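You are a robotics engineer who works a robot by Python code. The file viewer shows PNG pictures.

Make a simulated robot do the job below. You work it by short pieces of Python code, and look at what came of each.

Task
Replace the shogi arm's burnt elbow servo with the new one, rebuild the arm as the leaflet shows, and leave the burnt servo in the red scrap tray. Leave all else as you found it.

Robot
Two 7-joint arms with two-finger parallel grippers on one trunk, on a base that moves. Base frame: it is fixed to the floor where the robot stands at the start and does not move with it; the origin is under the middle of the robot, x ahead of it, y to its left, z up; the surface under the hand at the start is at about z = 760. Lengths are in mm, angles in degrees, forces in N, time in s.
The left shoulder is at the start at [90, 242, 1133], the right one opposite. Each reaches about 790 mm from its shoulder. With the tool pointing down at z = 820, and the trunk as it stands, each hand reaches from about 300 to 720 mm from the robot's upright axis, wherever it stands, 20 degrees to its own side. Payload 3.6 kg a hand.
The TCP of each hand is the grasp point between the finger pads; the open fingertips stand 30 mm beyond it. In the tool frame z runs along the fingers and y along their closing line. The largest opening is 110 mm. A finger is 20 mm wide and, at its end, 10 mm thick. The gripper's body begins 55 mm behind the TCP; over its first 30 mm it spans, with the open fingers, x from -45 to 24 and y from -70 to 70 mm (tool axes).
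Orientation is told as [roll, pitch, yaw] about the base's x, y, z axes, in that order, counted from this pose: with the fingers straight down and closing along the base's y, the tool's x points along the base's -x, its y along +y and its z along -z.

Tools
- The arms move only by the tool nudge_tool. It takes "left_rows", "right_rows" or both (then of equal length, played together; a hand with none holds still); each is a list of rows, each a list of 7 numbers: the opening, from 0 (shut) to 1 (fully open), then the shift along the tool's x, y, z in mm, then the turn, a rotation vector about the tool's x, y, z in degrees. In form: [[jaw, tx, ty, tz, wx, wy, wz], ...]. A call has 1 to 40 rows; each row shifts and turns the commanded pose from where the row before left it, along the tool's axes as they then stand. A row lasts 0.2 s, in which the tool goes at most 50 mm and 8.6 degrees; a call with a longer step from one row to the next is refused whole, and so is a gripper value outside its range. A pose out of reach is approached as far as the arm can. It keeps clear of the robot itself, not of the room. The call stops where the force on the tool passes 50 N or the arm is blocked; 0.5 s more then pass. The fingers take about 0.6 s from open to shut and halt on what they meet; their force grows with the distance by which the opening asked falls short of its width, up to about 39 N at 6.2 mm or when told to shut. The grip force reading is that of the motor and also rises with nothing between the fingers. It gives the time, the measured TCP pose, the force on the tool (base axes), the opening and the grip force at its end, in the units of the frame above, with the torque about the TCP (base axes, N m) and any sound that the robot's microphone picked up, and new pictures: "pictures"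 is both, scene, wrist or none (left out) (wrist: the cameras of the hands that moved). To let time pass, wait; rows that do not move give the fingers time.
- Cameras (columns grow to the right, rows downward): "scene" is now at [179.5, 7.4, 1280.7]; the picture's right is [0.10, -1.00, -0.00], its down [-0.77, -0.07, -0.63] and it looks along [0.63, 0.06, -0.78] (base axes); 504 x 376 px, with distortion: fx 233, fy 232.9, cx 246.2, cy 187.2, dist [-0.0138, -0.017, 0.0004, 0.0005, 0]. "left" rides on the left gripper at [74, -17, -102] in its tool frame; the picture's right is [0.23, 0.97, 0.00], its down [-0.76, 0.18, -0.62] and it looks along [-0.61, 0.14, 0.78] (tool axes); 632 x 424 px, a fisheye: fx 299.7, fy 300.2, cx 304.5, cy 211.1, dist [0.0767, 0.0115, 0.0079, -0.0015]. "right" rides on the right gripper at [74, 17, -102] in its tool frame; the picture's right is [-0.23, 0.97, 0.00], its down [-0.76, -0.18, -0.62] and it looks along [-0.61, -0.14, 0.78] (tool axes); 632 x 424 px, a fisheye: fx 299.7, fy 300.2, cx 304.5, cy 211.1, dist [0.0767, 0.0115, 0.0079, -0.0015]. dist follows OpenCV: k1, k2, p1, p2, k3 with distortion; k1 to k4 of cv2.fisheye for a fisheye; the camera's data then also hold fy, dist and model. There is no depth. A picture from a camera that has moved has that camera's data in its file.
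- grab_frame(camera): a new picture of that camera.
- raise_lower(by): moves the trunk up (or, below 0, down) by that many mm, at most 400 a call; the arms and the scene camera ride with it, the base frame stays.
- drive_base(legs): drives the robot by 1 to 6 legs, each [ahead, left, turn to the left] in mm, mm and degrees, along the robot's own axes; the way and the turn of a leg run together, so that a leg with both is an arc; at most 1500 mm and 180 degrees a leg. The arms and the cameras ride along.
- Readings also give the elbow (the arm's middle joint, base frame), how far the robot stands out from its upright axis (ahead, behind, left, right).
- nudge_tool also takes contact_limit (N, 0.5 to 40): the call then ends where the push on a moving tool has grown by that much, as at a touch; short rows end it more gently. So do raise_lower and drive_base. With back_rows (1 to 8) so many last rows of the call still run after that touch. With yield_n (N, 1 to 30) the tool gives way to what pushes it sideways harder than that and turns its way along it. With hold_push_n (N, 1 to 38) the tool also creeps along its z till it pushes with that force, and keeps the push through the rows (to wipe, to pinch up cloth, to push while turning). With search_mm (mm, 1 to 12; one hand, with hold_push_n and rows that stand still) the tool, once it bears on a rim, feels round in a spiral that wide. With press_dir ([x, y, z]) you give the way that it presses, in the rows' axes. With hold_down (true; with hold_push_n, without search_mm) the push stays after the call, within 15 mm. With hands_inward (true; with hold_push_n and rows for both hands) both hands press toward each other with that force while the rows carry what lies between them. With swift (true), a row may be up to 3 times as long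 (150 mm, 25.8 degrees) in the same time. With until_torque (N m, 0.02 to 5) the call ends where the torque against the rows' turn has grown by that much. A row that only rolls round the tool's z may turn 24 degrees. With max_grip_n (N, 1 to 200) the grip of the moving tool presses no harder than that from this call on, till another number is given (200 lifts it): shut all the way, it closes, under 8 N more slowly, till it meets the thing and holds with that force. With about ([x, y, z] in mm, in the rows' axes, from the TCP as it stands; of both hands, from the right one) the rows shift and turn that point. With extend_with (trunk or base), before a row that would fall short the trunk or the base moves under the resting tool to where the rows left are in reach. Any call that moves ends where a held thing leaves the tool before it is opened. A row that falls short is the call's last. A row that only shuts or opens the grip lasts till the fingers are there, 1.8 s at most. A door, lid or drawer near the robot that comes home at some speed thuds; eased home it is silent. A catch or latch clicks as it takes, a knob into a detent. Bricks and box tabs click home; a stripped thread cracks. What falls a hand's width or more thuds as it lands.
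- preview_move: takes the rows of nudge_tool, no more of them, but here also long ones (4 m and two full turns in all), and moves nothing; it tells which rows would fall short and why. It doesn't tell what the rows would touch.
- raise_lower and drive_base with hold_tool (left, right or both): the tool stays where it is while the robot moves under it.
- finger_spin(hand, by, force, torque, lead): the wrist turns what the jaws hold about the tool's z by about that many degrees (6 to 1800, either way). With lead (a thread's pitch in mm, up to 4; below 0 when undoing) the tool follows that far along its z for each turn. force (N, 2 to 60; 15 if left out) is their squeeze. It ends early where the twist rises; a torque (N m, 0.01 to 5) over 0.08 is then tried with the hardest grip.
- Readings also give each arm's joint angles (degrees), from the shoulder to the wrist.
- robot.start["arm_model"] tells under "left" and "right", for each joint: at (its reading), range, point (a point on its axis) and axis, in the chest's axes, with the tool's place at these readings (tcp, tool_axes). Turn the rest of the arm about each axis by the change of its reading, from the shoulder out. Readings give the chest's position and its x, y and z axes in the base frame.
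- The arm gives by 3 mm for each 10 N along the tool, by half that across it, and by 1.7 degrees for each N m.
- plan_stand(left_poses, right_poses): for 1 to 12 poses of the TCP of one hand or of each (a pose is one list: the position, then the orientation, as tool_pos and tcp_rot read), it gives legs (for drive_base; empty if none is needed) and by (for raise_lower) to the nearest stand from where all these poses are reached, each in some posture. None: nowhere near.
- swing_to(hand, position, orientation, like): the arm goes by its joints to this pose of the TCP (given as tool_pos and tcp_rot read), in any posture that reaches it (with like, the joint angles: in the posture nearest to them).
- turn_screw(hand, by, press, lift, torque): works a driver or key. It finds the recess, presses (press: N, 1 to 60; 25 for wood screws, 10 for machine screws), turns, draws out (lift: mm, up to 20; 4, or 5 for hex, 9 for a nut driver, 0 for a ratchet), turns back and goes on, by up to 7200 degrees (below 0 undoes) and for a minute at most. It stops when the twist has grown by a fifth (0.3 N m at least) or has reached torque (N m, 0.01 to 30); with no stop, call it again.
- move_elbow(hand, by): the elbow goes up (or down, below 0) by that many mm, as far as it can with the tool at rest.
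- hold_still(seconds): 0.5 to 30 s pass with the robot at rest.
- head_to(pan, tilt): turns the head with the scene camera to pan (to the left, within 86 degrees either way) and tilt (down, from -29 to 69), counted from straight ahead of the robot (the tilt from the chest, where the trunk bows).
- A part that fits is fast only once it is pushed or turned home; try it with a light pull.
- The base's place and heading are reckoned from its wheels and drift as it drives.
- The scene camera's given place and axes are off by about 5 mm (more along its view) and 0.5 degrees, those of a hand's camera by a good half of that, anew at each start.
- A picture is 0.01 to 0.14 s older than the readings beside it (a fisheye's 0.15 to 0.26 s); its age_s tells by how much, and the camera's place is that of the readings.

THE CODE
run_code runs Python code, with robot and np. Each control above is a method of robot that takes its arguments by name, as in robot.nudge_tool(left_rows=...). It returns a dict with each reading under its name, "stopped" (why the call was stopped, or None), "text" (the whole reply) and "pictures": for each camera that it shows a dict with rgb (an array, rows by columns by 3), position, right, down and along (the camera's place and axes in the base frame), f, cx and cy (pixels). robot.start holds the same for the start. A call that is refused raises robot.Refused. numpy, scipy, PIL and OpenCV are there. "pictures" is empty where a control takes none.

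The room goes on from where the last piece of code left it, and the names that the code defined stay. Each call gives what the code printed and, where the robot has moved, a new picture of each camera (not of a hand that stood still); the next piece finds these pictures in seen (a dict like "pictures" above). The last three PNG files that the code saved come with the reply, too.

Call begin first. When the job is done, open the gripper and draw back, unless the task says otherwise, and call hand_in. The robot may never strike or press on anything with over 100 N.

Request:
begin()

```text
The code runs in /workdir/runs/start0.
t: 0.0
left_tool_pos: [414.0, 138.9, 1118.6]
left_tcp_rot: [0.0, 0.0, 0.0]
left_force: [0.4, 0.3, -0.4]
left_torque: [0.02, 0.04, 0.03]
left_finger_gap: 110.1
left_grip_force: 0.1
left_joint angles: [135.7, 37.4, -97.1, 112.6, 157.7, -113.4, 111.5]
left_elbow: [309.3, 407.4, 1280.7]
right_tool_pos: [442.6, -162.1, 1131.6]
right_tcp_rot: [-0.1, 0.0, 0.1]
right_force: [0.0, 0.0, -1.0]
right_torque: [0.01, 0.03, -0.03]
right_finger_gap: 110.2
right_grip_force: 0.0
right_joint angles: [132.1, 39.2, -93.4, 106.4, -104.6, 122.2, -153.6]
right_elbow: [313.8, -416.5, 1266.1]
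trunk travel left (down, up): [-250.0, 513.0]
robot x, y, heading: [-2.4, 1.5, -0.0]
stands out: [498.0, 270.0, 472.0, 479.0]
chest position: [70.3, -0.1, 1137.3]
chest axes: [[0.9805, 0.0, -0.1965], [0.0, 1.0, 0.0], [0.1965, 0.0, 0.9805]]
head pan, tilt: [5.5, 51.1]
at 0 s; pictures: scene, right, left
```

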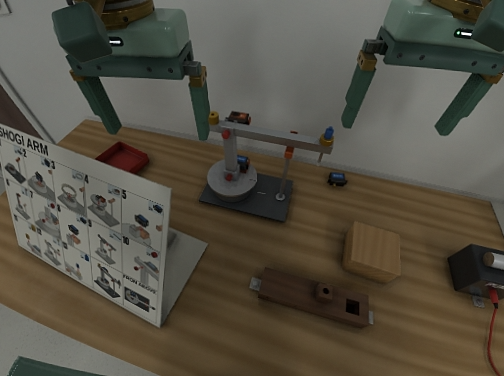

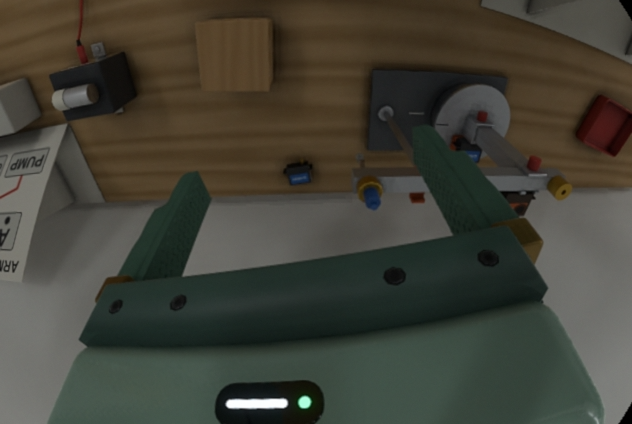

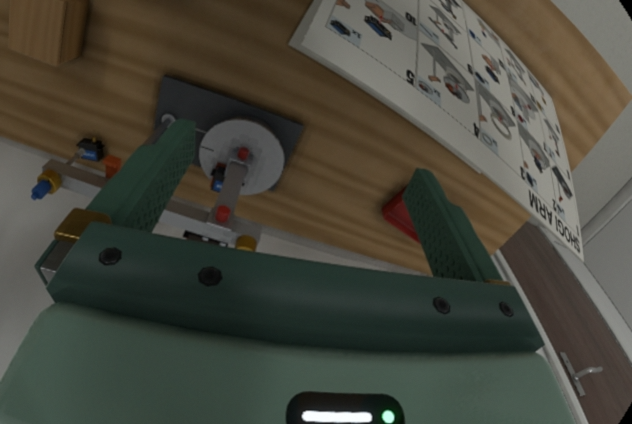

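```python
import numpy as np, cv2, json
from PIL import Image
s=robot.start
for k,v in s.items():
    if k not in('pictures','text'): print(k, v)
for k,p in s['pictures'].items():
    print(k,{a:b for a,b in p.items() if a!='rgb'})
def save(name,rgb,scale=1,crop=None):
    im=Image.fromarray(np.asarray(rgb).astype(np.uint8))
    if crop: im=im.crop(crop)
    im=im.resize((int(im.width*scale),int(im.height*scale)),Image.LANCZOS)
    im.save(name)
save('a.png',s['pictures']['scene']['rgb'],3)
```

```text
stopped None
t 0.0
left_tool_pos [414.0, 138.9, 1118.6]
left_tcp_rot [0.0, 0.0, 0.0]
left_force [0.4, 0.3, -0.4]
left_torque [0.02, 0.04, 0.03]
left_finger_gap 110.1
left_grip_force 0.1
left_joint angles [135.7, 37.4, -97.1, 112.6, 157.7, -113.4, 111.5]
left_elbow [309.3, 407.4, 1280.7]
right_tool_pos [442.6, -162.1, 1131.6]
right_tcp_rot [-0.1, 0.0, 0.1]
right_force [0.0, 0.0, -1.0]
right_torque [0.01, 0.03, -0.03]
right_finger_gap 110.2
right_grip_force 0.0
right_joint angles [132.1, 39.2, -93.4, 106.4, -104.6, 122.2, -153.6]
right_elbow [313.8, -416.5, 1266.1]
trunk travel left (down, up) [-250.0, 513.0]
robot x, y, heading [-2.4, 1.5, -0.0]
stands out [498.0, 270.0, 472.0, 479.0]
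chest position [70.3, -0.1, 1137.3]
chest axes [[0.9805, 0.0, -0.1965], [0.0, 1.0, 0.0], [0.1965, 0.0, 0.9805]]
head pan, tilt [5.5, 51.1]
arm_model {'left': {'at': [135.69, 37.45, -97.14, 112.65, 157.66, -113.35, 111.5], 'range': [[-66.0, 170.0], [-23.0, 147.0], [-147.0, 147.0], [2.0, 144.0], [-164.0, 164.0], [-164.0, 164.0], [-172.0, 172.0]], 'point': [[19.3, 173.7, 0.2], [19.3, 241.7, 0.2], [71.2, 298.6, 53.4], [207.1, 408.5, 187.6], [251.5, 327.4, 216.0], [301.9, 139.2, 235.5], [312.7, 139.2, 181.6]], 'axis': [[0.0, -1.0, 0.0], [-0.716, 0.0, 0.6981], [-0.5542, -0.608, -0.5685], [0.6577, 0.0987, -0.7468], [-0.2574, 0.9611, -0.0997], [-0.8885, 0.3169, 0.3318], [-0.1967, 0.0001, 0.9805]], 'slides': [False, False, False, False, False, False, False], 'tcp': [339.2, 139.1, 49.2], 'tool_axes': [[-0.9805, -0.0007, -0.1967], [-0.0006, 1.0, -0.0002], [0.1967, -0.0001, -0.9805]]}, 'right': {'at': [132.15, 39.18, -93.39, 106.4, -104.57, 122.21, -153.59], 'range': [[-66.0, 170.0], [-23.0, 147.0], [-147.0, 147.0], [2.0, 144.0], [-164.0, 164.0], [-164.0, 164.0], [-172.0, 172.0]], 'point': [[19.3, -173.7, 0.2], [19.3, -241.7, 0.2], [73.1, -300.8, 48.9], [213.3, -416.2, 173.6], [263.4, -342.7, 211.3], [326.9, -162.4, 253.9], [337.7, -162.4, 200.0]], 'axis': [[0.0, -1.0, 0.0], [0.6715, 0.0, -0.741], [0.5744, -0.6318, 0.5205], [-0.6426, 0.0458, 0.7648], [0.3242, 0.9207, 0.2173], [-0.2797, 0.7754, -0.5662], [0.1964, -0.0001, -0.9805]], 'slides': [False, False, False, False, False, False, False], 'tcp': [364.2, -162.4, 67.6], 'tool_axes': [[-0.9805, -0.0004, -0.1964], [-0.0004, 1.0, -0.0002], [0.1964, -0.0001, -0.9805]]}}
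scene {'position': array([ 179.5,    7.4, 1280.7]), 'right': array([ 9.550e-02, -9.954e-01, -1.000e-04]), 'down': array([-0.7746, -0.0742, -0.6281]), 'along': array([ 0.6252,  0.06  , -0.7782]), 'f': 233.0, 'cx': 246.2, 'cy': 187.2, 'fy': 232.9, 'dist': array([-0.0138, -0.017 ,  0.0004,  0.0005,  0.    ]), 'model': 'radial', 'age_s': 0.037}
right {'position': array([ 369.2, -145.5, 1235.7]), 'right': array([ 0.2271,  0.9738, -0.0016]), 'down': array([ 0.7627, -0.1768,  0.6221]), 'along': array([ 0.6055, -0.1424, -0.783 ]), 'f': 299.7, 'cx': 304.5, 'cy': 211.1, 'fy': 300.2, 'dist': array([ 0.0767,  0.0115,  0.0079, -0.0015]), 'model': 'fisheye', 'age_s': 0.175}
left {'position': array([ 340.4,  123.3, 1220.2]), 'right': array([-2.292e-01,  9.734e-01,  1.000e-04]), 'down': array([0.7626, 0.1795, 0.6214]), 'along': array([ 0.605 ,  0.1425, -0.7835]), 'f': 299.7, 'cx': 304.5, 'cy': 211.1, 'fy': 300.2, 'dist': array([ 0.0767,  0.0115,  0.0079, -0.0015]), 'model': 'fisheye', 'age_s': 0.217}
at 0 s; pictures: a.png
```

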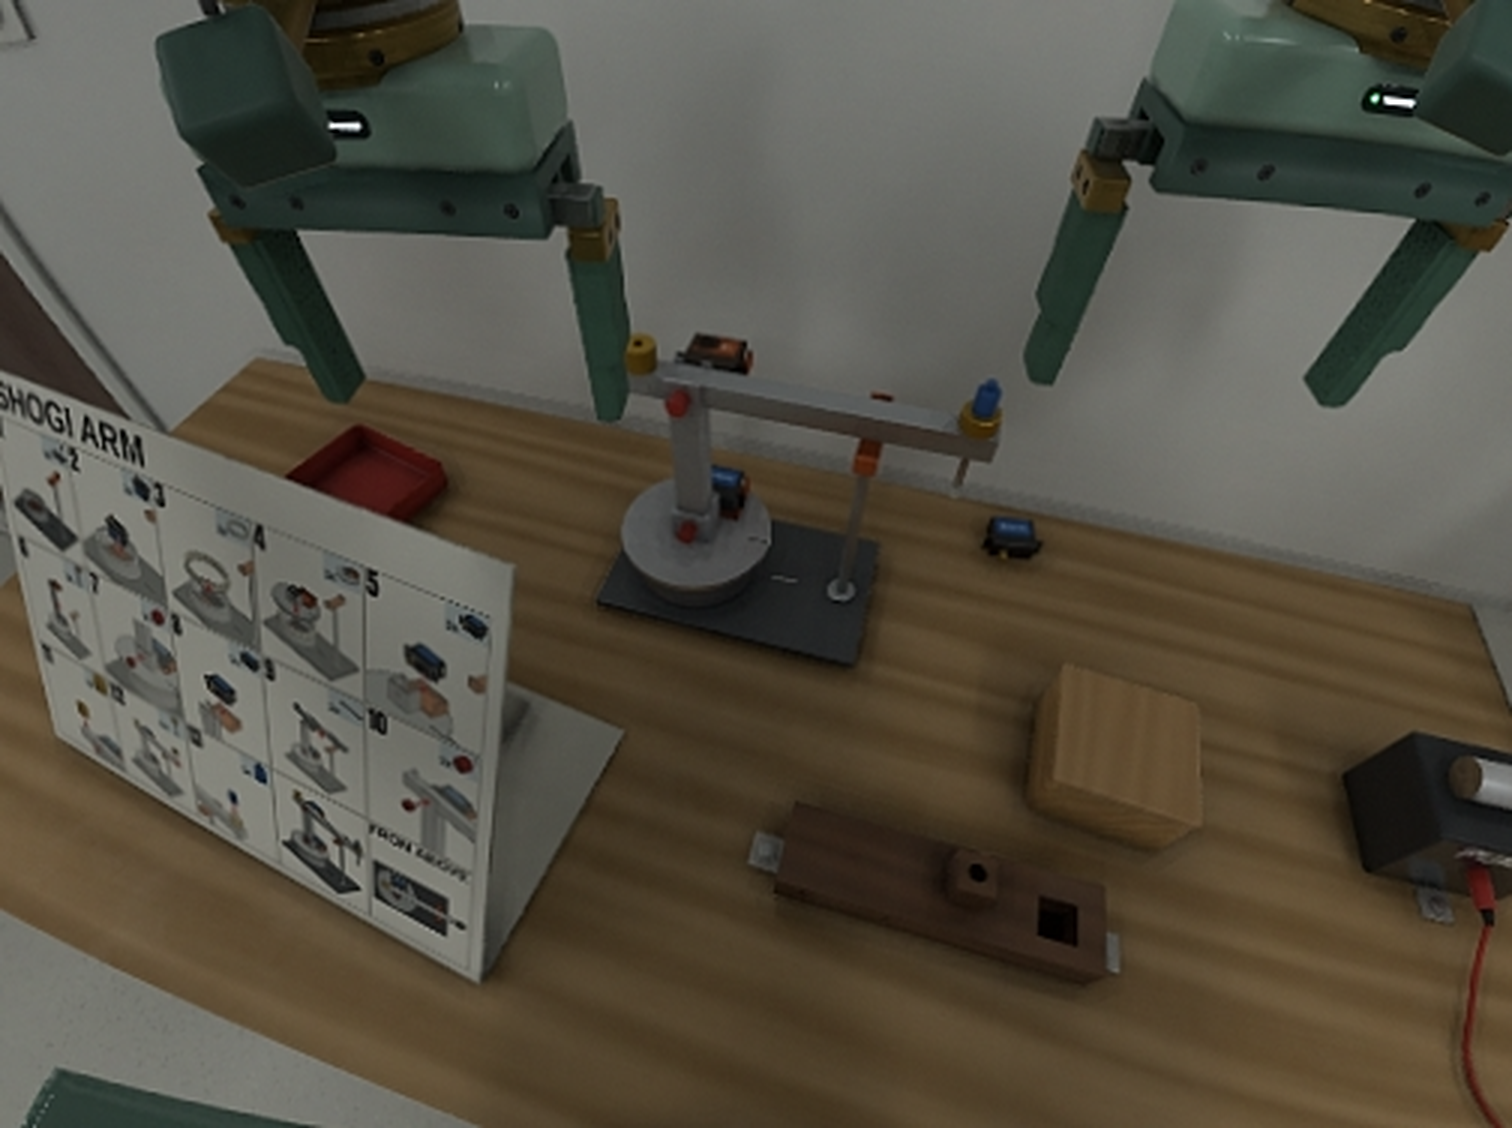

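```python
from scipy.spatial.transform import Rotation as Rot
R0=np.diag([-1.,1,-1])
def rpy2R(r): return Rot.from_euler('xyz',r,degrees=True).as_matrix()@R0
def R2rpy(R): return Rot.from_matrix(R@R0.T).as_euler('xyz',degrees=True)
def unit(v): v=np.asarray(v,float); return v/np.linalg.norm(v)
def camR(p):
    M=np.array([p['right'],p['down'],p['along']],float).T
    u,_,vt=np.linalg.svd(M); return u@vt
def Kmat(p): return np.array([[p['f'],0,p['cx']],[0,p['fy'],p['cy']],[0,0,1.]])
def rayc(p,uv):
    uv=np.asarray(uv,float).reshape(-1,2)
    if p['model']=='fisheye':
        x=(uv[:,0]-p['cx'])/p['f']; y=(uv[:,1]-p['cy'])/p['fy']
        td=np.hypot(x,y); th=td.copy(); k=p['dist']
        for i in range(20):
            f=th*(1+k[0]*th**2+k[1]*th**4+k[2]*th**6+k[3]*th**8)-td
            df=1+3*k[0]*th**2+5*k[1]*th**4+7*k[2]*th**6+9*k[3]*th**8
            th-=f/df
        s_=np.sin(th)/np.maximum(td,1e-9)
        return np.stack([x*s_,y*s_,np.cos(th)],1)
    n=cv2.undistortPoints(uv.reshape(-1,1,2),Kmat(p),np.array(p['dist'],float)).reshape(-1,2)
    d=np.c_[n,np.ones(len(n))]; return d/np.linalg.norm(d,axis=1,keepdims=True)
def ray(p,uv): return (camR(p)@rayc(p,uv)[0])
def projc(p,C):
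    C=np.asarray(C,float).reshape(-1,3)
    if p['model']=='fisheye':
        r=np.hypot(C[:,0],C[:,1]); th=np.arctan2(r,C[:,2]); k=p['dist']
        td=th*(1+k[0]*th**2+k[1]*th**4+k[2]*th**6+k[3]*th**8)
        s_=td/np.maximum(r,1e-9)
        return np.stack([p['f']*C[:,0]*s_+p['cx'],p['fy']*C[:,1]*s_+p['cy']],1)
    x=C[:,0]/C[:,2]; y=C[:,1]/C[:,2]; k1,k2,p1,p2,k3=p['dist']; r2=x*x+y*y
    g=1+k1*r2+k2*r2**2+k3*r2**3
    xd=x*g+2*p1*x*y+p2*(r2+2*x*x); yd=y*g+p1*(r2+2*y*y)+2*p2*x*y
    return np.stack([p['f']*xd+p['cx'],p['fy']*yd+p['cy']],1)
def proj(p,P):
    P=np.asarray(P,float).reshape(-1,3)
    return projc(p,(P-p['position'])@camR(p))
def onz(p,uv,z):
    d=ray(p,uv); o=np.array(p['position']); return o+d*(z-o[2])/d[2]
def onplane(p,uv,P0,n):
    d=ray(p,uv); o=np.array(p['position']); return o+d*np.dot(np.array(P0)-o,n)/np.dot(d,n)
def tri(obs):
    A=np.zeros((3,3)); b=np.zeros(3)
    for p,uv in obs:
        d=ray(p,uv); M=np.eye(3)-np.outer(d,d); A+=M; b+=M@p['position']
    X=np.linalg.solve(A,b)
    return X,[np.round(proj(p,X)[0]-uv,1).tolist() for p,uv in obs]
np.set_printoptions(precision=1,suppress=True)
S0=s['pictures']['scene']
for n,uv in dict(leafBR=(160,326),leafBL=(19,247),standR=(208,245),tray=(122,160),servo=(337,180),baseFL=(200,201),baseFR=(285,221),baseBR=(293,181),blk=(384,282),rackL=(258,299),rackR=(364,327),tabBL=(86,120),tabBR=(491,201)).items():
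    print(n,onz(S0,uv,760))
r1=robot.head_to(pan=45,tilt=45); save('a.png',r1['pictures']['scene']['rgb'],2.5)
r2=robot.head_to(pan=-45,tilt=45); save('b.png',r2['pictures']['scene']['rgb'],2.5)
r3=robot.head_to(pan=0,tilt=50)
```

```text
leafBR [234.8 182.1 760. ]
leafBL [357.2 584.8 760. ]
standR [412.  121.7 760. ]
tray [671.3 453.2 760. ]
servo [ 650.7 -216.6  760. ]
baseFL [537.3 169.1 760. ]
baseFR [496.1 -62.4 760. ]
baseBR [634.3 -87.  760. ]
blk [ 362.1 -276.7  760. ]
rackL [303.3  -5.2 760. ]
rackR [ 270.4 -214.9  760. ]
tabBL [868. 688. 760.]
tabBR [ 614.4 -651.3  760. ]
at 5 s; pictures: scene, a.png, b.png
```

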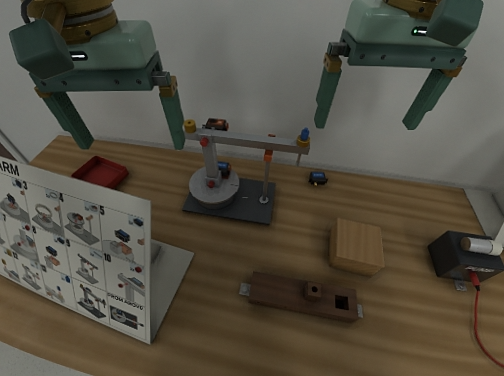

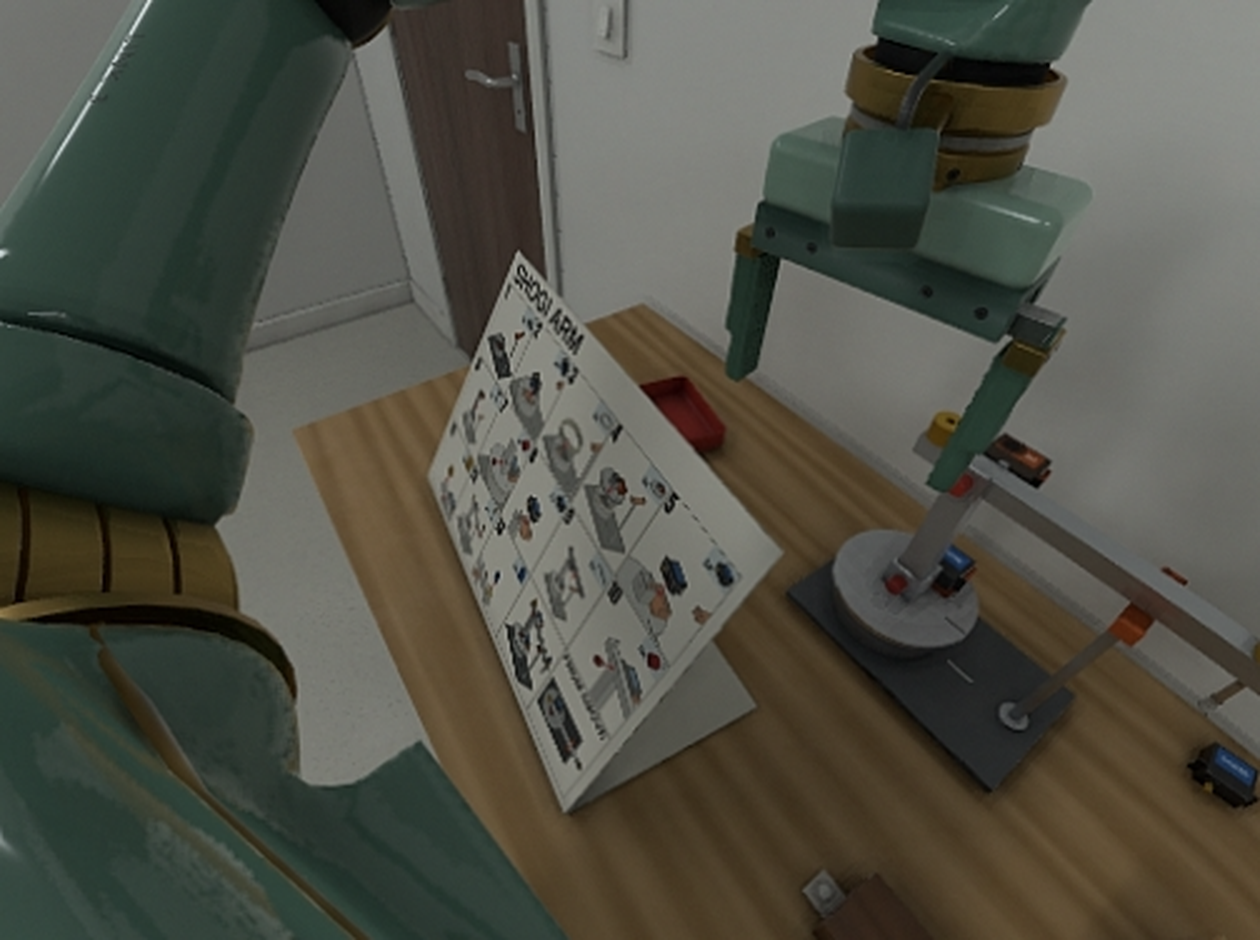

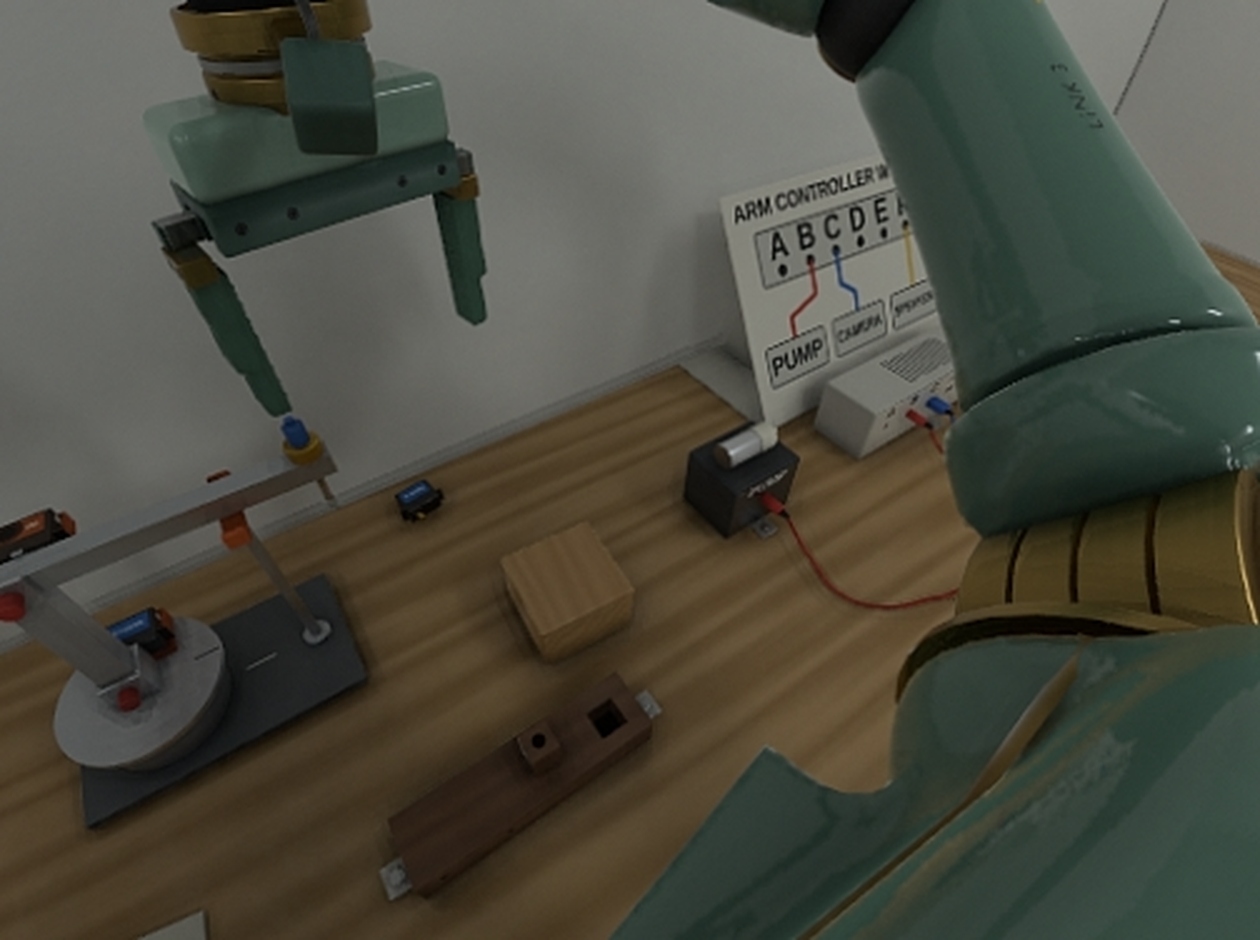

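```python
L0=s['pictures']['left']; Rr0=s['pictures']['right']
print('leaf TR',tri([(S0,(170.5,188.5)),(L0,(291,43))]))
print('leaf TL',tri([(r1['pictures']['scene'],(519/2.5,252/2.5)),(L0,(583,260))]))
print('yellow',tri([(S0,(213.5,114.5)),(Rr0,(563,189))]))
print('blue top',tri([(S0,(330,128)),(Rr0,(373,203)),(L0,(36,195))]))
print('elbow pin',tri([(S0,(226,135)),(Rr0,(535,162)),(L0,(223,213))]))
print('shoulder pin',tri([(S0,(228.7,177)),(Rr0,(482,116)),(L0,(243,153))]))
print('new servo',tri([(S0,(337,176)),(Rr0,(300,178)),(L0,(89,154))]))
print('baseFR',tri([(S0,(285,220)),(Rr0,(372,69)),(L0,(163,75))]))
print('baseFL',tri([(S0,(199.5,200)),(Rr0,(506,76)),(L0,(304,125))]))
save('a.png',Rr0['rgb'],4,(270,50,632,240))
save('b.png',L0['rgb'],4,(0,50,330,260))
```

```text
leaf TR (array([ 362.1,  123.1, 1041.1]), [[1.8, -1.0], [4.2, -2.1]])
leaf TL (array([ 483.5,  514.9, 1033. ]), [[0.2, 1.2], [1.3, 1.8]])
yellow (array([592.3, 114.8, 997.3]), [[0.4, 1.0], [1.1, 1.4]])
blue top (array([ 546.7, -117.8, 1013.2]), [[2.4, 1.4], [3.4, -0.3], [1.1, 2.3]])
elbow pin (array([561.6,  83.9, 970.2]), [[1.2, 1.1], [0.9, -2.0], [0.6, 3.8]])
shoulder pin (array([558.5,  83.8, 838.1]), [[1.7, 1.7], [2.0, -1.5], [0.4, 4.0]])
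new servo (array([ 643.4, -214.6,  782. ]), [[2.0, 0.8], [2.0, -1.2], [0.6, 2.1]])
baseFR (array([482.2, -64.4, 777.7]), [[1.8, 2.3], [3.1, -0.8], [-0.5, 3.6]])
baseFL (array([524.2, 163.5, 772.9]), [[0.7, 2.3], [2.2, -0.7], [-1.4, 3.9]])
at 5 s; pictures: a.png, b.png
```

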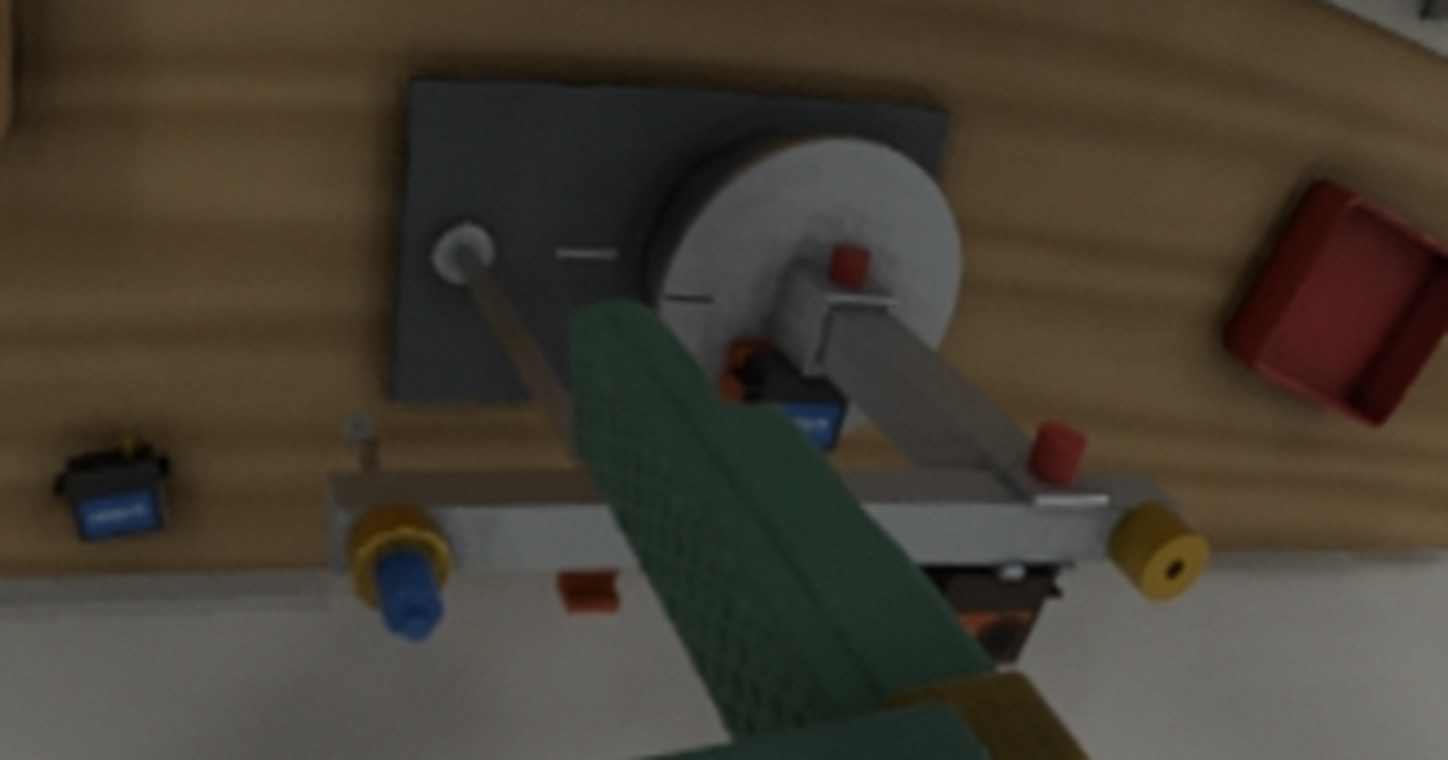

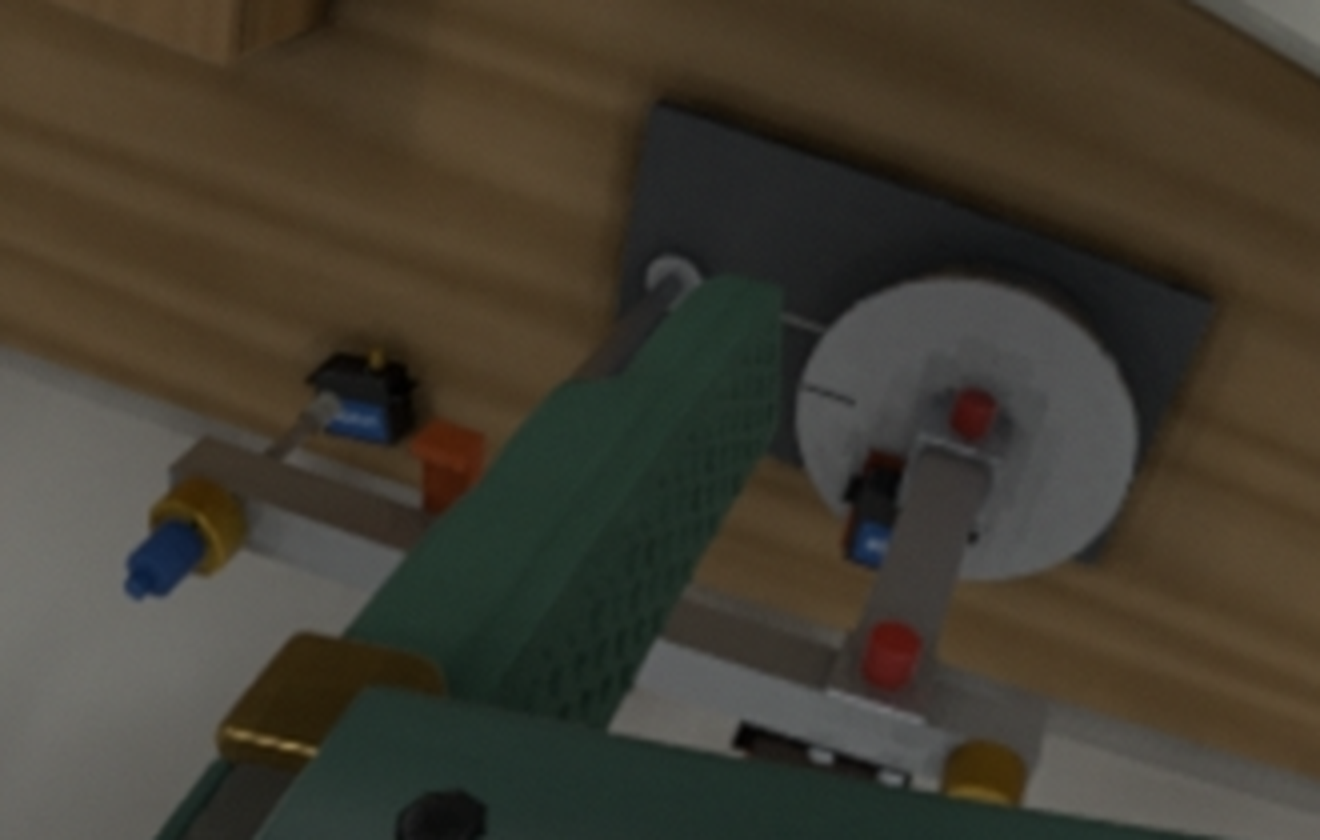

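```python
ST=dict(r3)
JAW={'left':1.0,'right':1.0}
def upd(r):
    for k,v in r.items():
        if k not in ('pictures',): ST[k]=v
    return r
def pose(h): return np.array(ST[h+'_tool_pos'],float), rpy2R(ST[h+'_tcp_rot'])
def mkrows(p0,Ra,p1,Rb,jaw,step=40,astep=8,n=None):
    rv=Rot.from_matrix(Ra.T@Rb).as_rotvec()
    if n is None: n=max(1,int(np.ceil(np.linalg.norm(p1-p0)/step)),int(np.ceil(np.degrees(np.linalg.norm(rv))/astep)))
    rows=[];Rc=Ra.copy();dR=Rot.from_rotvec(rv/n).as_matrix()
    for i in range(n):
        t=Rc.T@((p1-p0)/n)
        rows.append([float(jaw)]+[float(x) for x in t]+[float(x) for x in np.degrees(rv/n)]); Rc=Rc@dR
    return rows
def show(h,r=None):
    print(h,'t',ST['t'],'pos',np.array(ST[h+'_tool_pos']),'rot',np.array(ST[h+'_tcp_rot']),'F',np.array(ST[h+'_force']),'T',ST[h+'_torque'],'gap',ST[h+'_finger_gap'],'gf',ST[h+'_grip_force'],'| stopped:',ST.get('stopped'))
    if r is not None:
        for l in r['text'].split('\n'):
            if not any(l.startswith(x) for x in('t:','left_','right_','trunk travel','robot x','stands out','chest ','head pan')): print('   >',l)
def go(h,pos=None,R=None,jaw=None,step=40,astep=8,quiet=False,**kw):
    p0,Ra=pose(h)
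    p1=p0 if pos is None else np.array(pos,float); Rb=Ra if R is None else R
    if jaw is not None: JAW[h]=jaw
    rows=mkrows(p0,Ra,p1,Rb,JAW[h],step,astep)
    for i in range(0,len(rows),40):
        r=upd(robot.nudge_tool(**{h+'_rows':rows[i:i+40]},**kw))
        if r['stopped']: break
    if not quiet or r['stopped']: show(h,r)
    return r
def prev(h,pos,R):
    p0,Ra=pose(h)
    rows=mkrows(p0,Ra,np.array(pos,float),R,JAW[h],45,8)
    if len(rows)>40: rows=mkrows(p0,Ra,np.array(pos,float),R,JAW[h],n=40)
    r=robot.preview_move(**{h+'_rows':rows}); print(r['text']); return r
def snap(c):
    r=robot.grab_frame(camera=c); return r['pictures'][c]
CAMP={'left':np.array([74.,-17,-102]),'right':np.array([74.,17,-102])}
r=upd(robot.drive_base(legs=[[-250,0,0]])); print(r['text'])
g=robot.grab_frame(camera='left'); print(g.keys(), g['text'])
```

```text
t: 7.2
left_tool_pos: [157.4, 139.6, 1117.6]
left_tcp_rot: [0.0, 0.0, 0.0]
left_force: [-1.5, 0.3, -0.3]
left_torque: [0.01, -0.01, -0.01]
left_finger_gap: 110.1
left_grip_force: 0.0
left_joint angles: [135.7, 37.4, -97.2, 112.6, 157.7, -113.4, 111.5]
left_elbow: [56.3, 407.7, 1281.2]
right_tool_pos: [185.8, -161.2, 1132.1]
right_tcp_rot: [-0.1, 0.0, 0.0]
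right_force: [0.6, 0.3, 0.4]
right_torque: [0.04, -0.01, 0.02]
right_finger_gap: 110.2
right_grip_force: 0.0
right_joint angles: [132.2, 39.2, -93.4, 106.4, -104.5, 122.2, -153.6]
right_elbow: [58.1, -413.8, 1264.8]
trunk travel left (down, up): [-250.0, 513.0]
robot x, y, heading: [-253.7, 0.9, 0.2]
stands out: [496.0, 276.0, 472.0, 479.0]
chest position: [-184.2, 0.7, 1137.0]
chest axes: [[0.9807, -0.0011, -0.1956], [0.0012, 1.0, 0.0], [0.1956, -0.0002, 0.9807]]
head pan, tilt: [-0.1, 49.9]
dict_keys(['stopped', 'text', 'taken', 'pictures']) taken
at 7 s; pictures: scene, right, left
```

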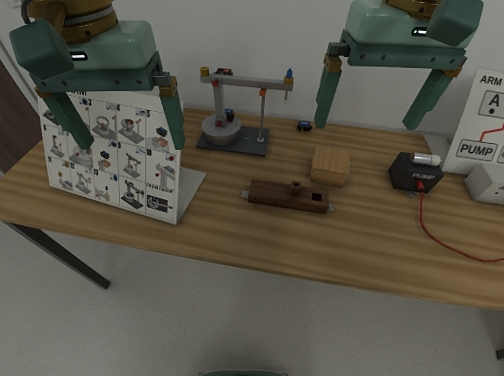

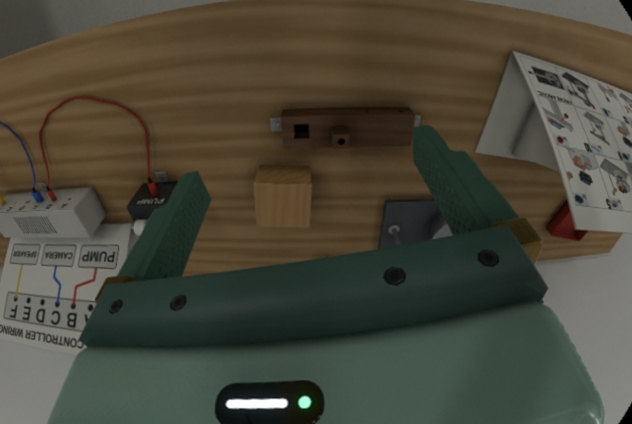

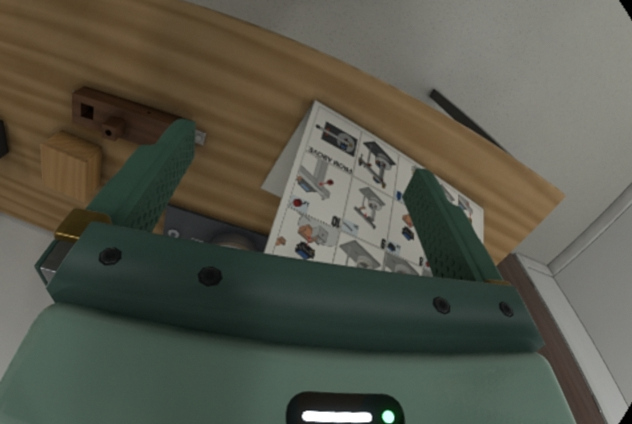

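```python
S1=seen['scene']; L1=seen['left']; Rr1=seen['right']
BR,e=tri([(S0,(160,327)),(S1,(177,224)),(L1,(314,99)),(Rr1,(513,51))]); print(BR,e)
TR,e=tri([(S0,(170.5,188.5)),(L0,(291,43)),(Rr1,(580,231))]); print(TR,e)
BL,e=tri([(S0,(19,247)),(S1,(50,185)),(L1,(484,208))]); print(BL,e)
ex=unit(BR-BL); ey=TR-BR; ey=unit(ey-ex*(ey@ex)); nrm=np.cross(ex,ey); print(ex.round(3).tolist(),ey.round(3).tolist(),nrm.round(3).tolist(),np.linalg.norm(BR-BL),np.linalg.norm(TR-BR))
LW=np.linalg.norm(BR-BL); LH=np.linalg.norm(TR-BR)
def leafpose(u,v,d,tilt=18):
    # camera at distance d in front of leaflet point (u,v); 
    C=BL+ex*u+ey*v+nrm*d
    z=-nrm; y=-ex; x=np.cross(y,z)
    R=np.stack([x,y,z],1)@Rot.from_euler('y',tilt,degrees=True).as_matrix()
    return C-R@CAMP['left'],R
P,R=leafpose(LW/2,LH/2,270); print(P,R2rpy(R))
prev('left',P,R);
```

```text
[227.2 172.4 774.2] [[1.5, 2.9], [0.5, 1.6], [0.4, 7.0], [1.6, -1.4]]
[ 364.6  122.5 1037.5] [[3.4, -0.7], [2.4, 1.1], [2.6, -1.6]]
[342.  554.3 788.9] [[-2.0, 2.0], [0.1, 2.2], [-2.1, 4.9]]
[-0.288, -0.957, -0.037] [0.455, -0.17, 0.874] [-0.843, 0.235, 0.484] 399.09070639992257 301.16719735280094
[ 249.1  382.5 1020.5] [  2.9 -43.  -18.7]
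every row is in reach
at 7 s; pictures: scene
```

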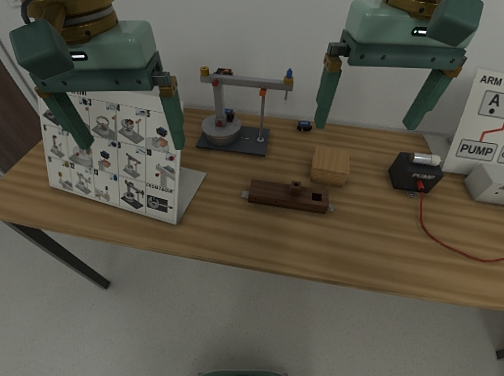

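```python
BR=np.array([229.,175,770]); BL=np.array([350.,570,770]); ex=unit(BR-BL); ey=TR-BR; ey=unit(ey-ex*(ey@ex)); nrm=np.cross(ex,ey)
LW=np.linalg.norm(BR-BL); LH=(TR-BR)@ey; print(LW,LH)
P,R=leafpose(LW/2,LH/2,270)
go('left',P,R)
def rect(p,O,a,b,w,h,ppm):
    # ortho picture of the plane O+a*u+b*v, u in 0..w (right), v in 0..h (up)
    U,V=np.meshgrid(np.arange(int(w*ppm))/ppm,h-np.arange(int(h*ppm))/ppm)
    P=O+U[...,None]*a+V[...,None]*b
    uv=proj(p,P.reshape(-1,3)).reshape(U.shape+(2,)).astype(np.float32)
    return cv2.remap(np.ascontiguousarray(p['rgb']),uv[...,0],uv[...,1],cv2.INTER_CUBIC)
def bright(im,g=1.0,gain=None):
    x=im.astype(np.float32)
    if gain is None: gain=245/max(np.percentile(x,99.5),1)
    return (255*np.clip(x*gain/255,0,1)**g).astype(np.uint8)
p=snap('left'); save('a.png',bright(rect(p,BL-ex*20-ey*20,ex,ey,LW+40,LH+40,3.2)))
```

```text
413.1174167231394 304.3005600736895
left t 9.8 pos [ 255.5  400.1 1009.1] rot [  0.1 -43.5 -17.1] F [0.  0.1 0.3] T [0.01, -0.02, -0.02] gap 110.1 gf 0.1 | stopped: None
   > left joints allow a turn about the tool's z of: [200.0, -140.0]
at 10 s; pictures: scene, left, a.png
```

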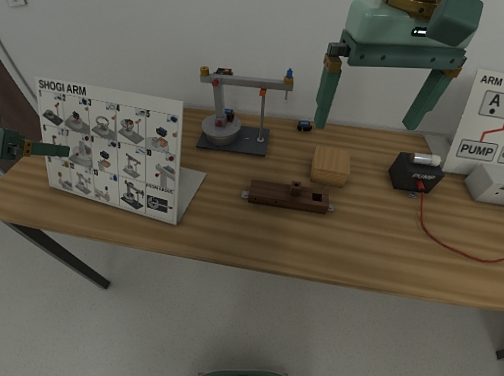

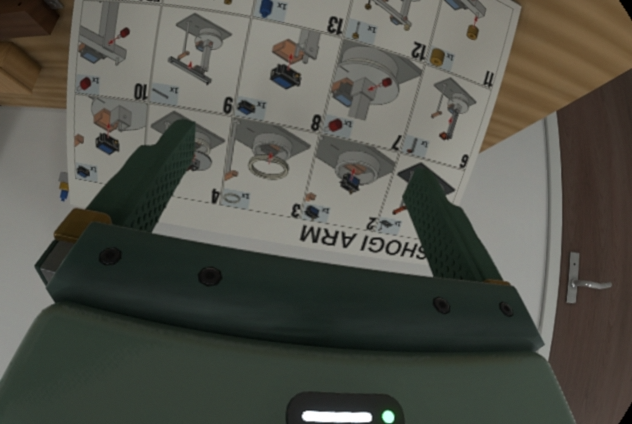

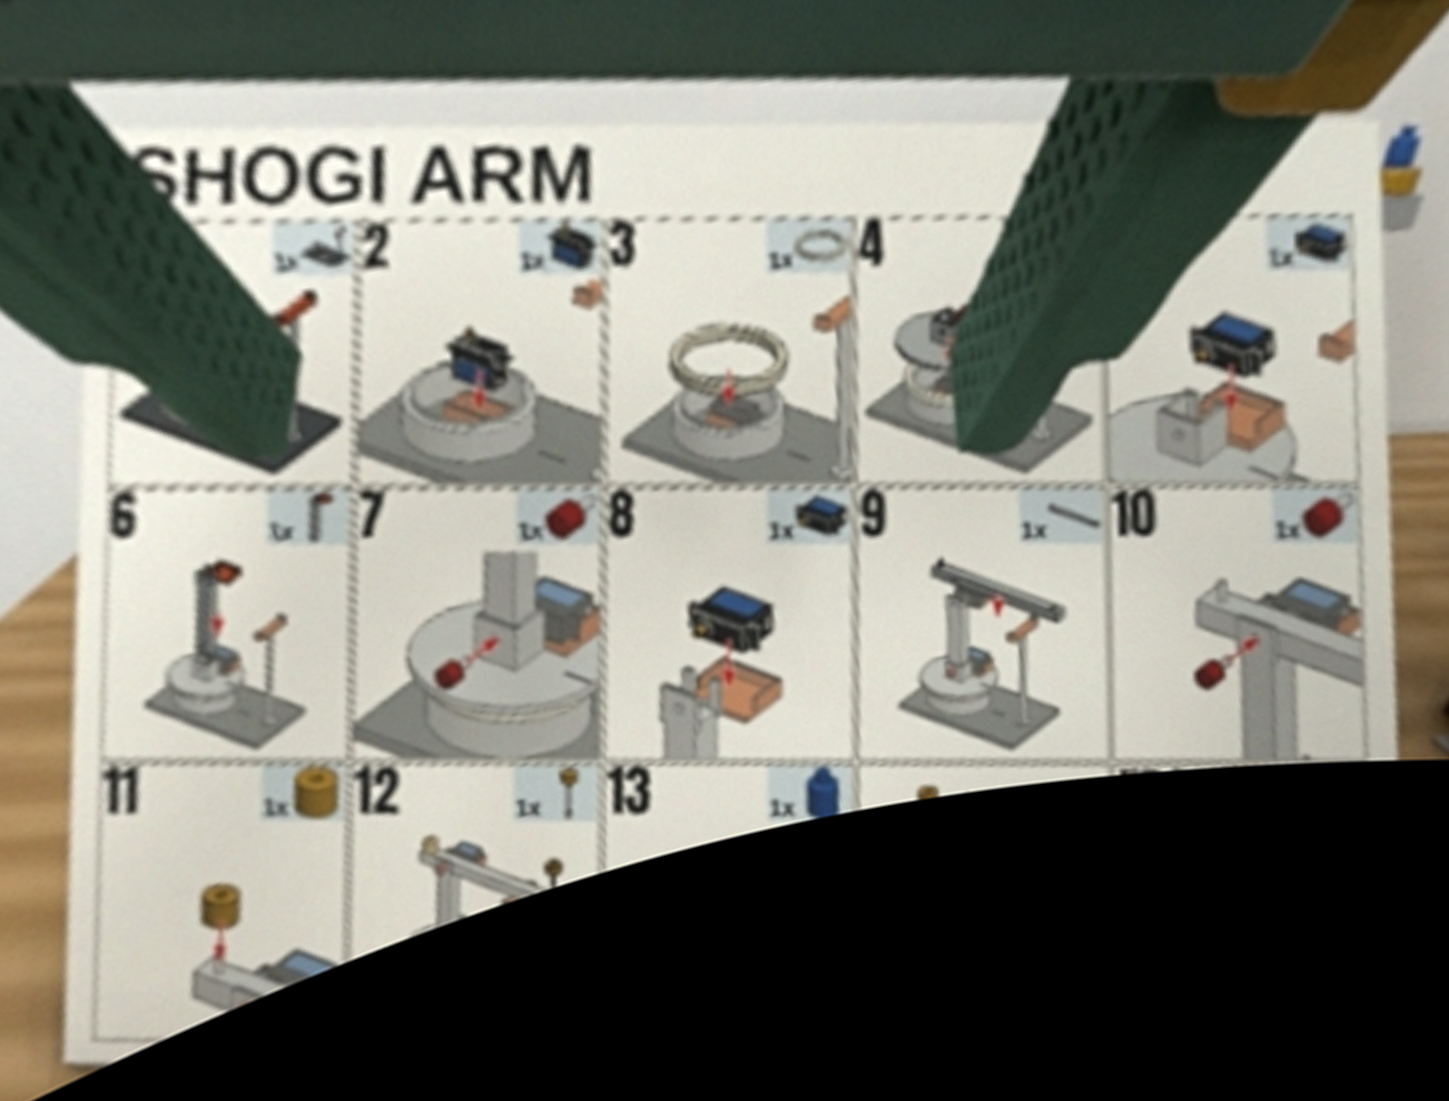

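```python
LP={}
for nm,(u,v) in dict(a=(225,129),b=(340,129),c=(330,42),d=(140,42)).items():
    P,R=leafpose(u,v,195)
    r=go('left',P,R)
    if r['stopped']: break
    robot.hold_still(seconds=0.5)
    LP[nm]=snap('left')
def cells(p,u0,u1,v0,v1,ppm): return bright(rect(p,BL+ex*u0+ey*v0,ex,ey,u1-u0,v1-v0,ppm))
save('a.png',np.hstack([cells(LP['a'],160,290,80,180,6),cells(LP['b'],290,415,80,180,6)]))
save('b.png',cells(LP['c'],235,420,-10,95,8))
save('c.png',cells(LP['d'],0,255,-10,95,6))
```

```text
left t 10.7 pos [303.3 367.1 955.2] rot [  0.  -43.3 -17.1] F [ 0.8 -0.5 -0.5] T [-0.01, -0.04, -0.01] gap 110.1 gf 0.0 | stopped: None
   > left joints allow a turn about the tool's z of: [210.0, -130.0]
left t 12.3 pos [271.  257.3 955.1] rot [  0.1 -43.5 -17.1] F [0.  0.5 0.6] T [-0.01, -0.01, 0.03] gap 110.1 gf 0.0 | stopped: None
   > left joints allow a turn about the tool's z of: [250.0, -100.0]
left t 13.8 pos [230.2 277.3 877.5] rot [ -0.2 -44.1 -16.9] F [0.  0.3 0.7] T [-0.02, 0.01, -0.01] gap 110.1 gf 0.0 | stopped: None
   > left joints allow a turn about the tool's z of: [270.0, -100.0]
left t 15.7 pos [288.5 461.  874.1] rot [ -0.1 -43.7 -17.2] F [-0.3  0.5 -0.4] T [-0.04, -0.03, 0.03] gap 110.1 gf 0.0 | stopped: None
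   > left joints allow a turn about the tool's z of: [180.0, -160.0]
at 16 s; pictures: scene, left, a.png, b.png, c.png
```

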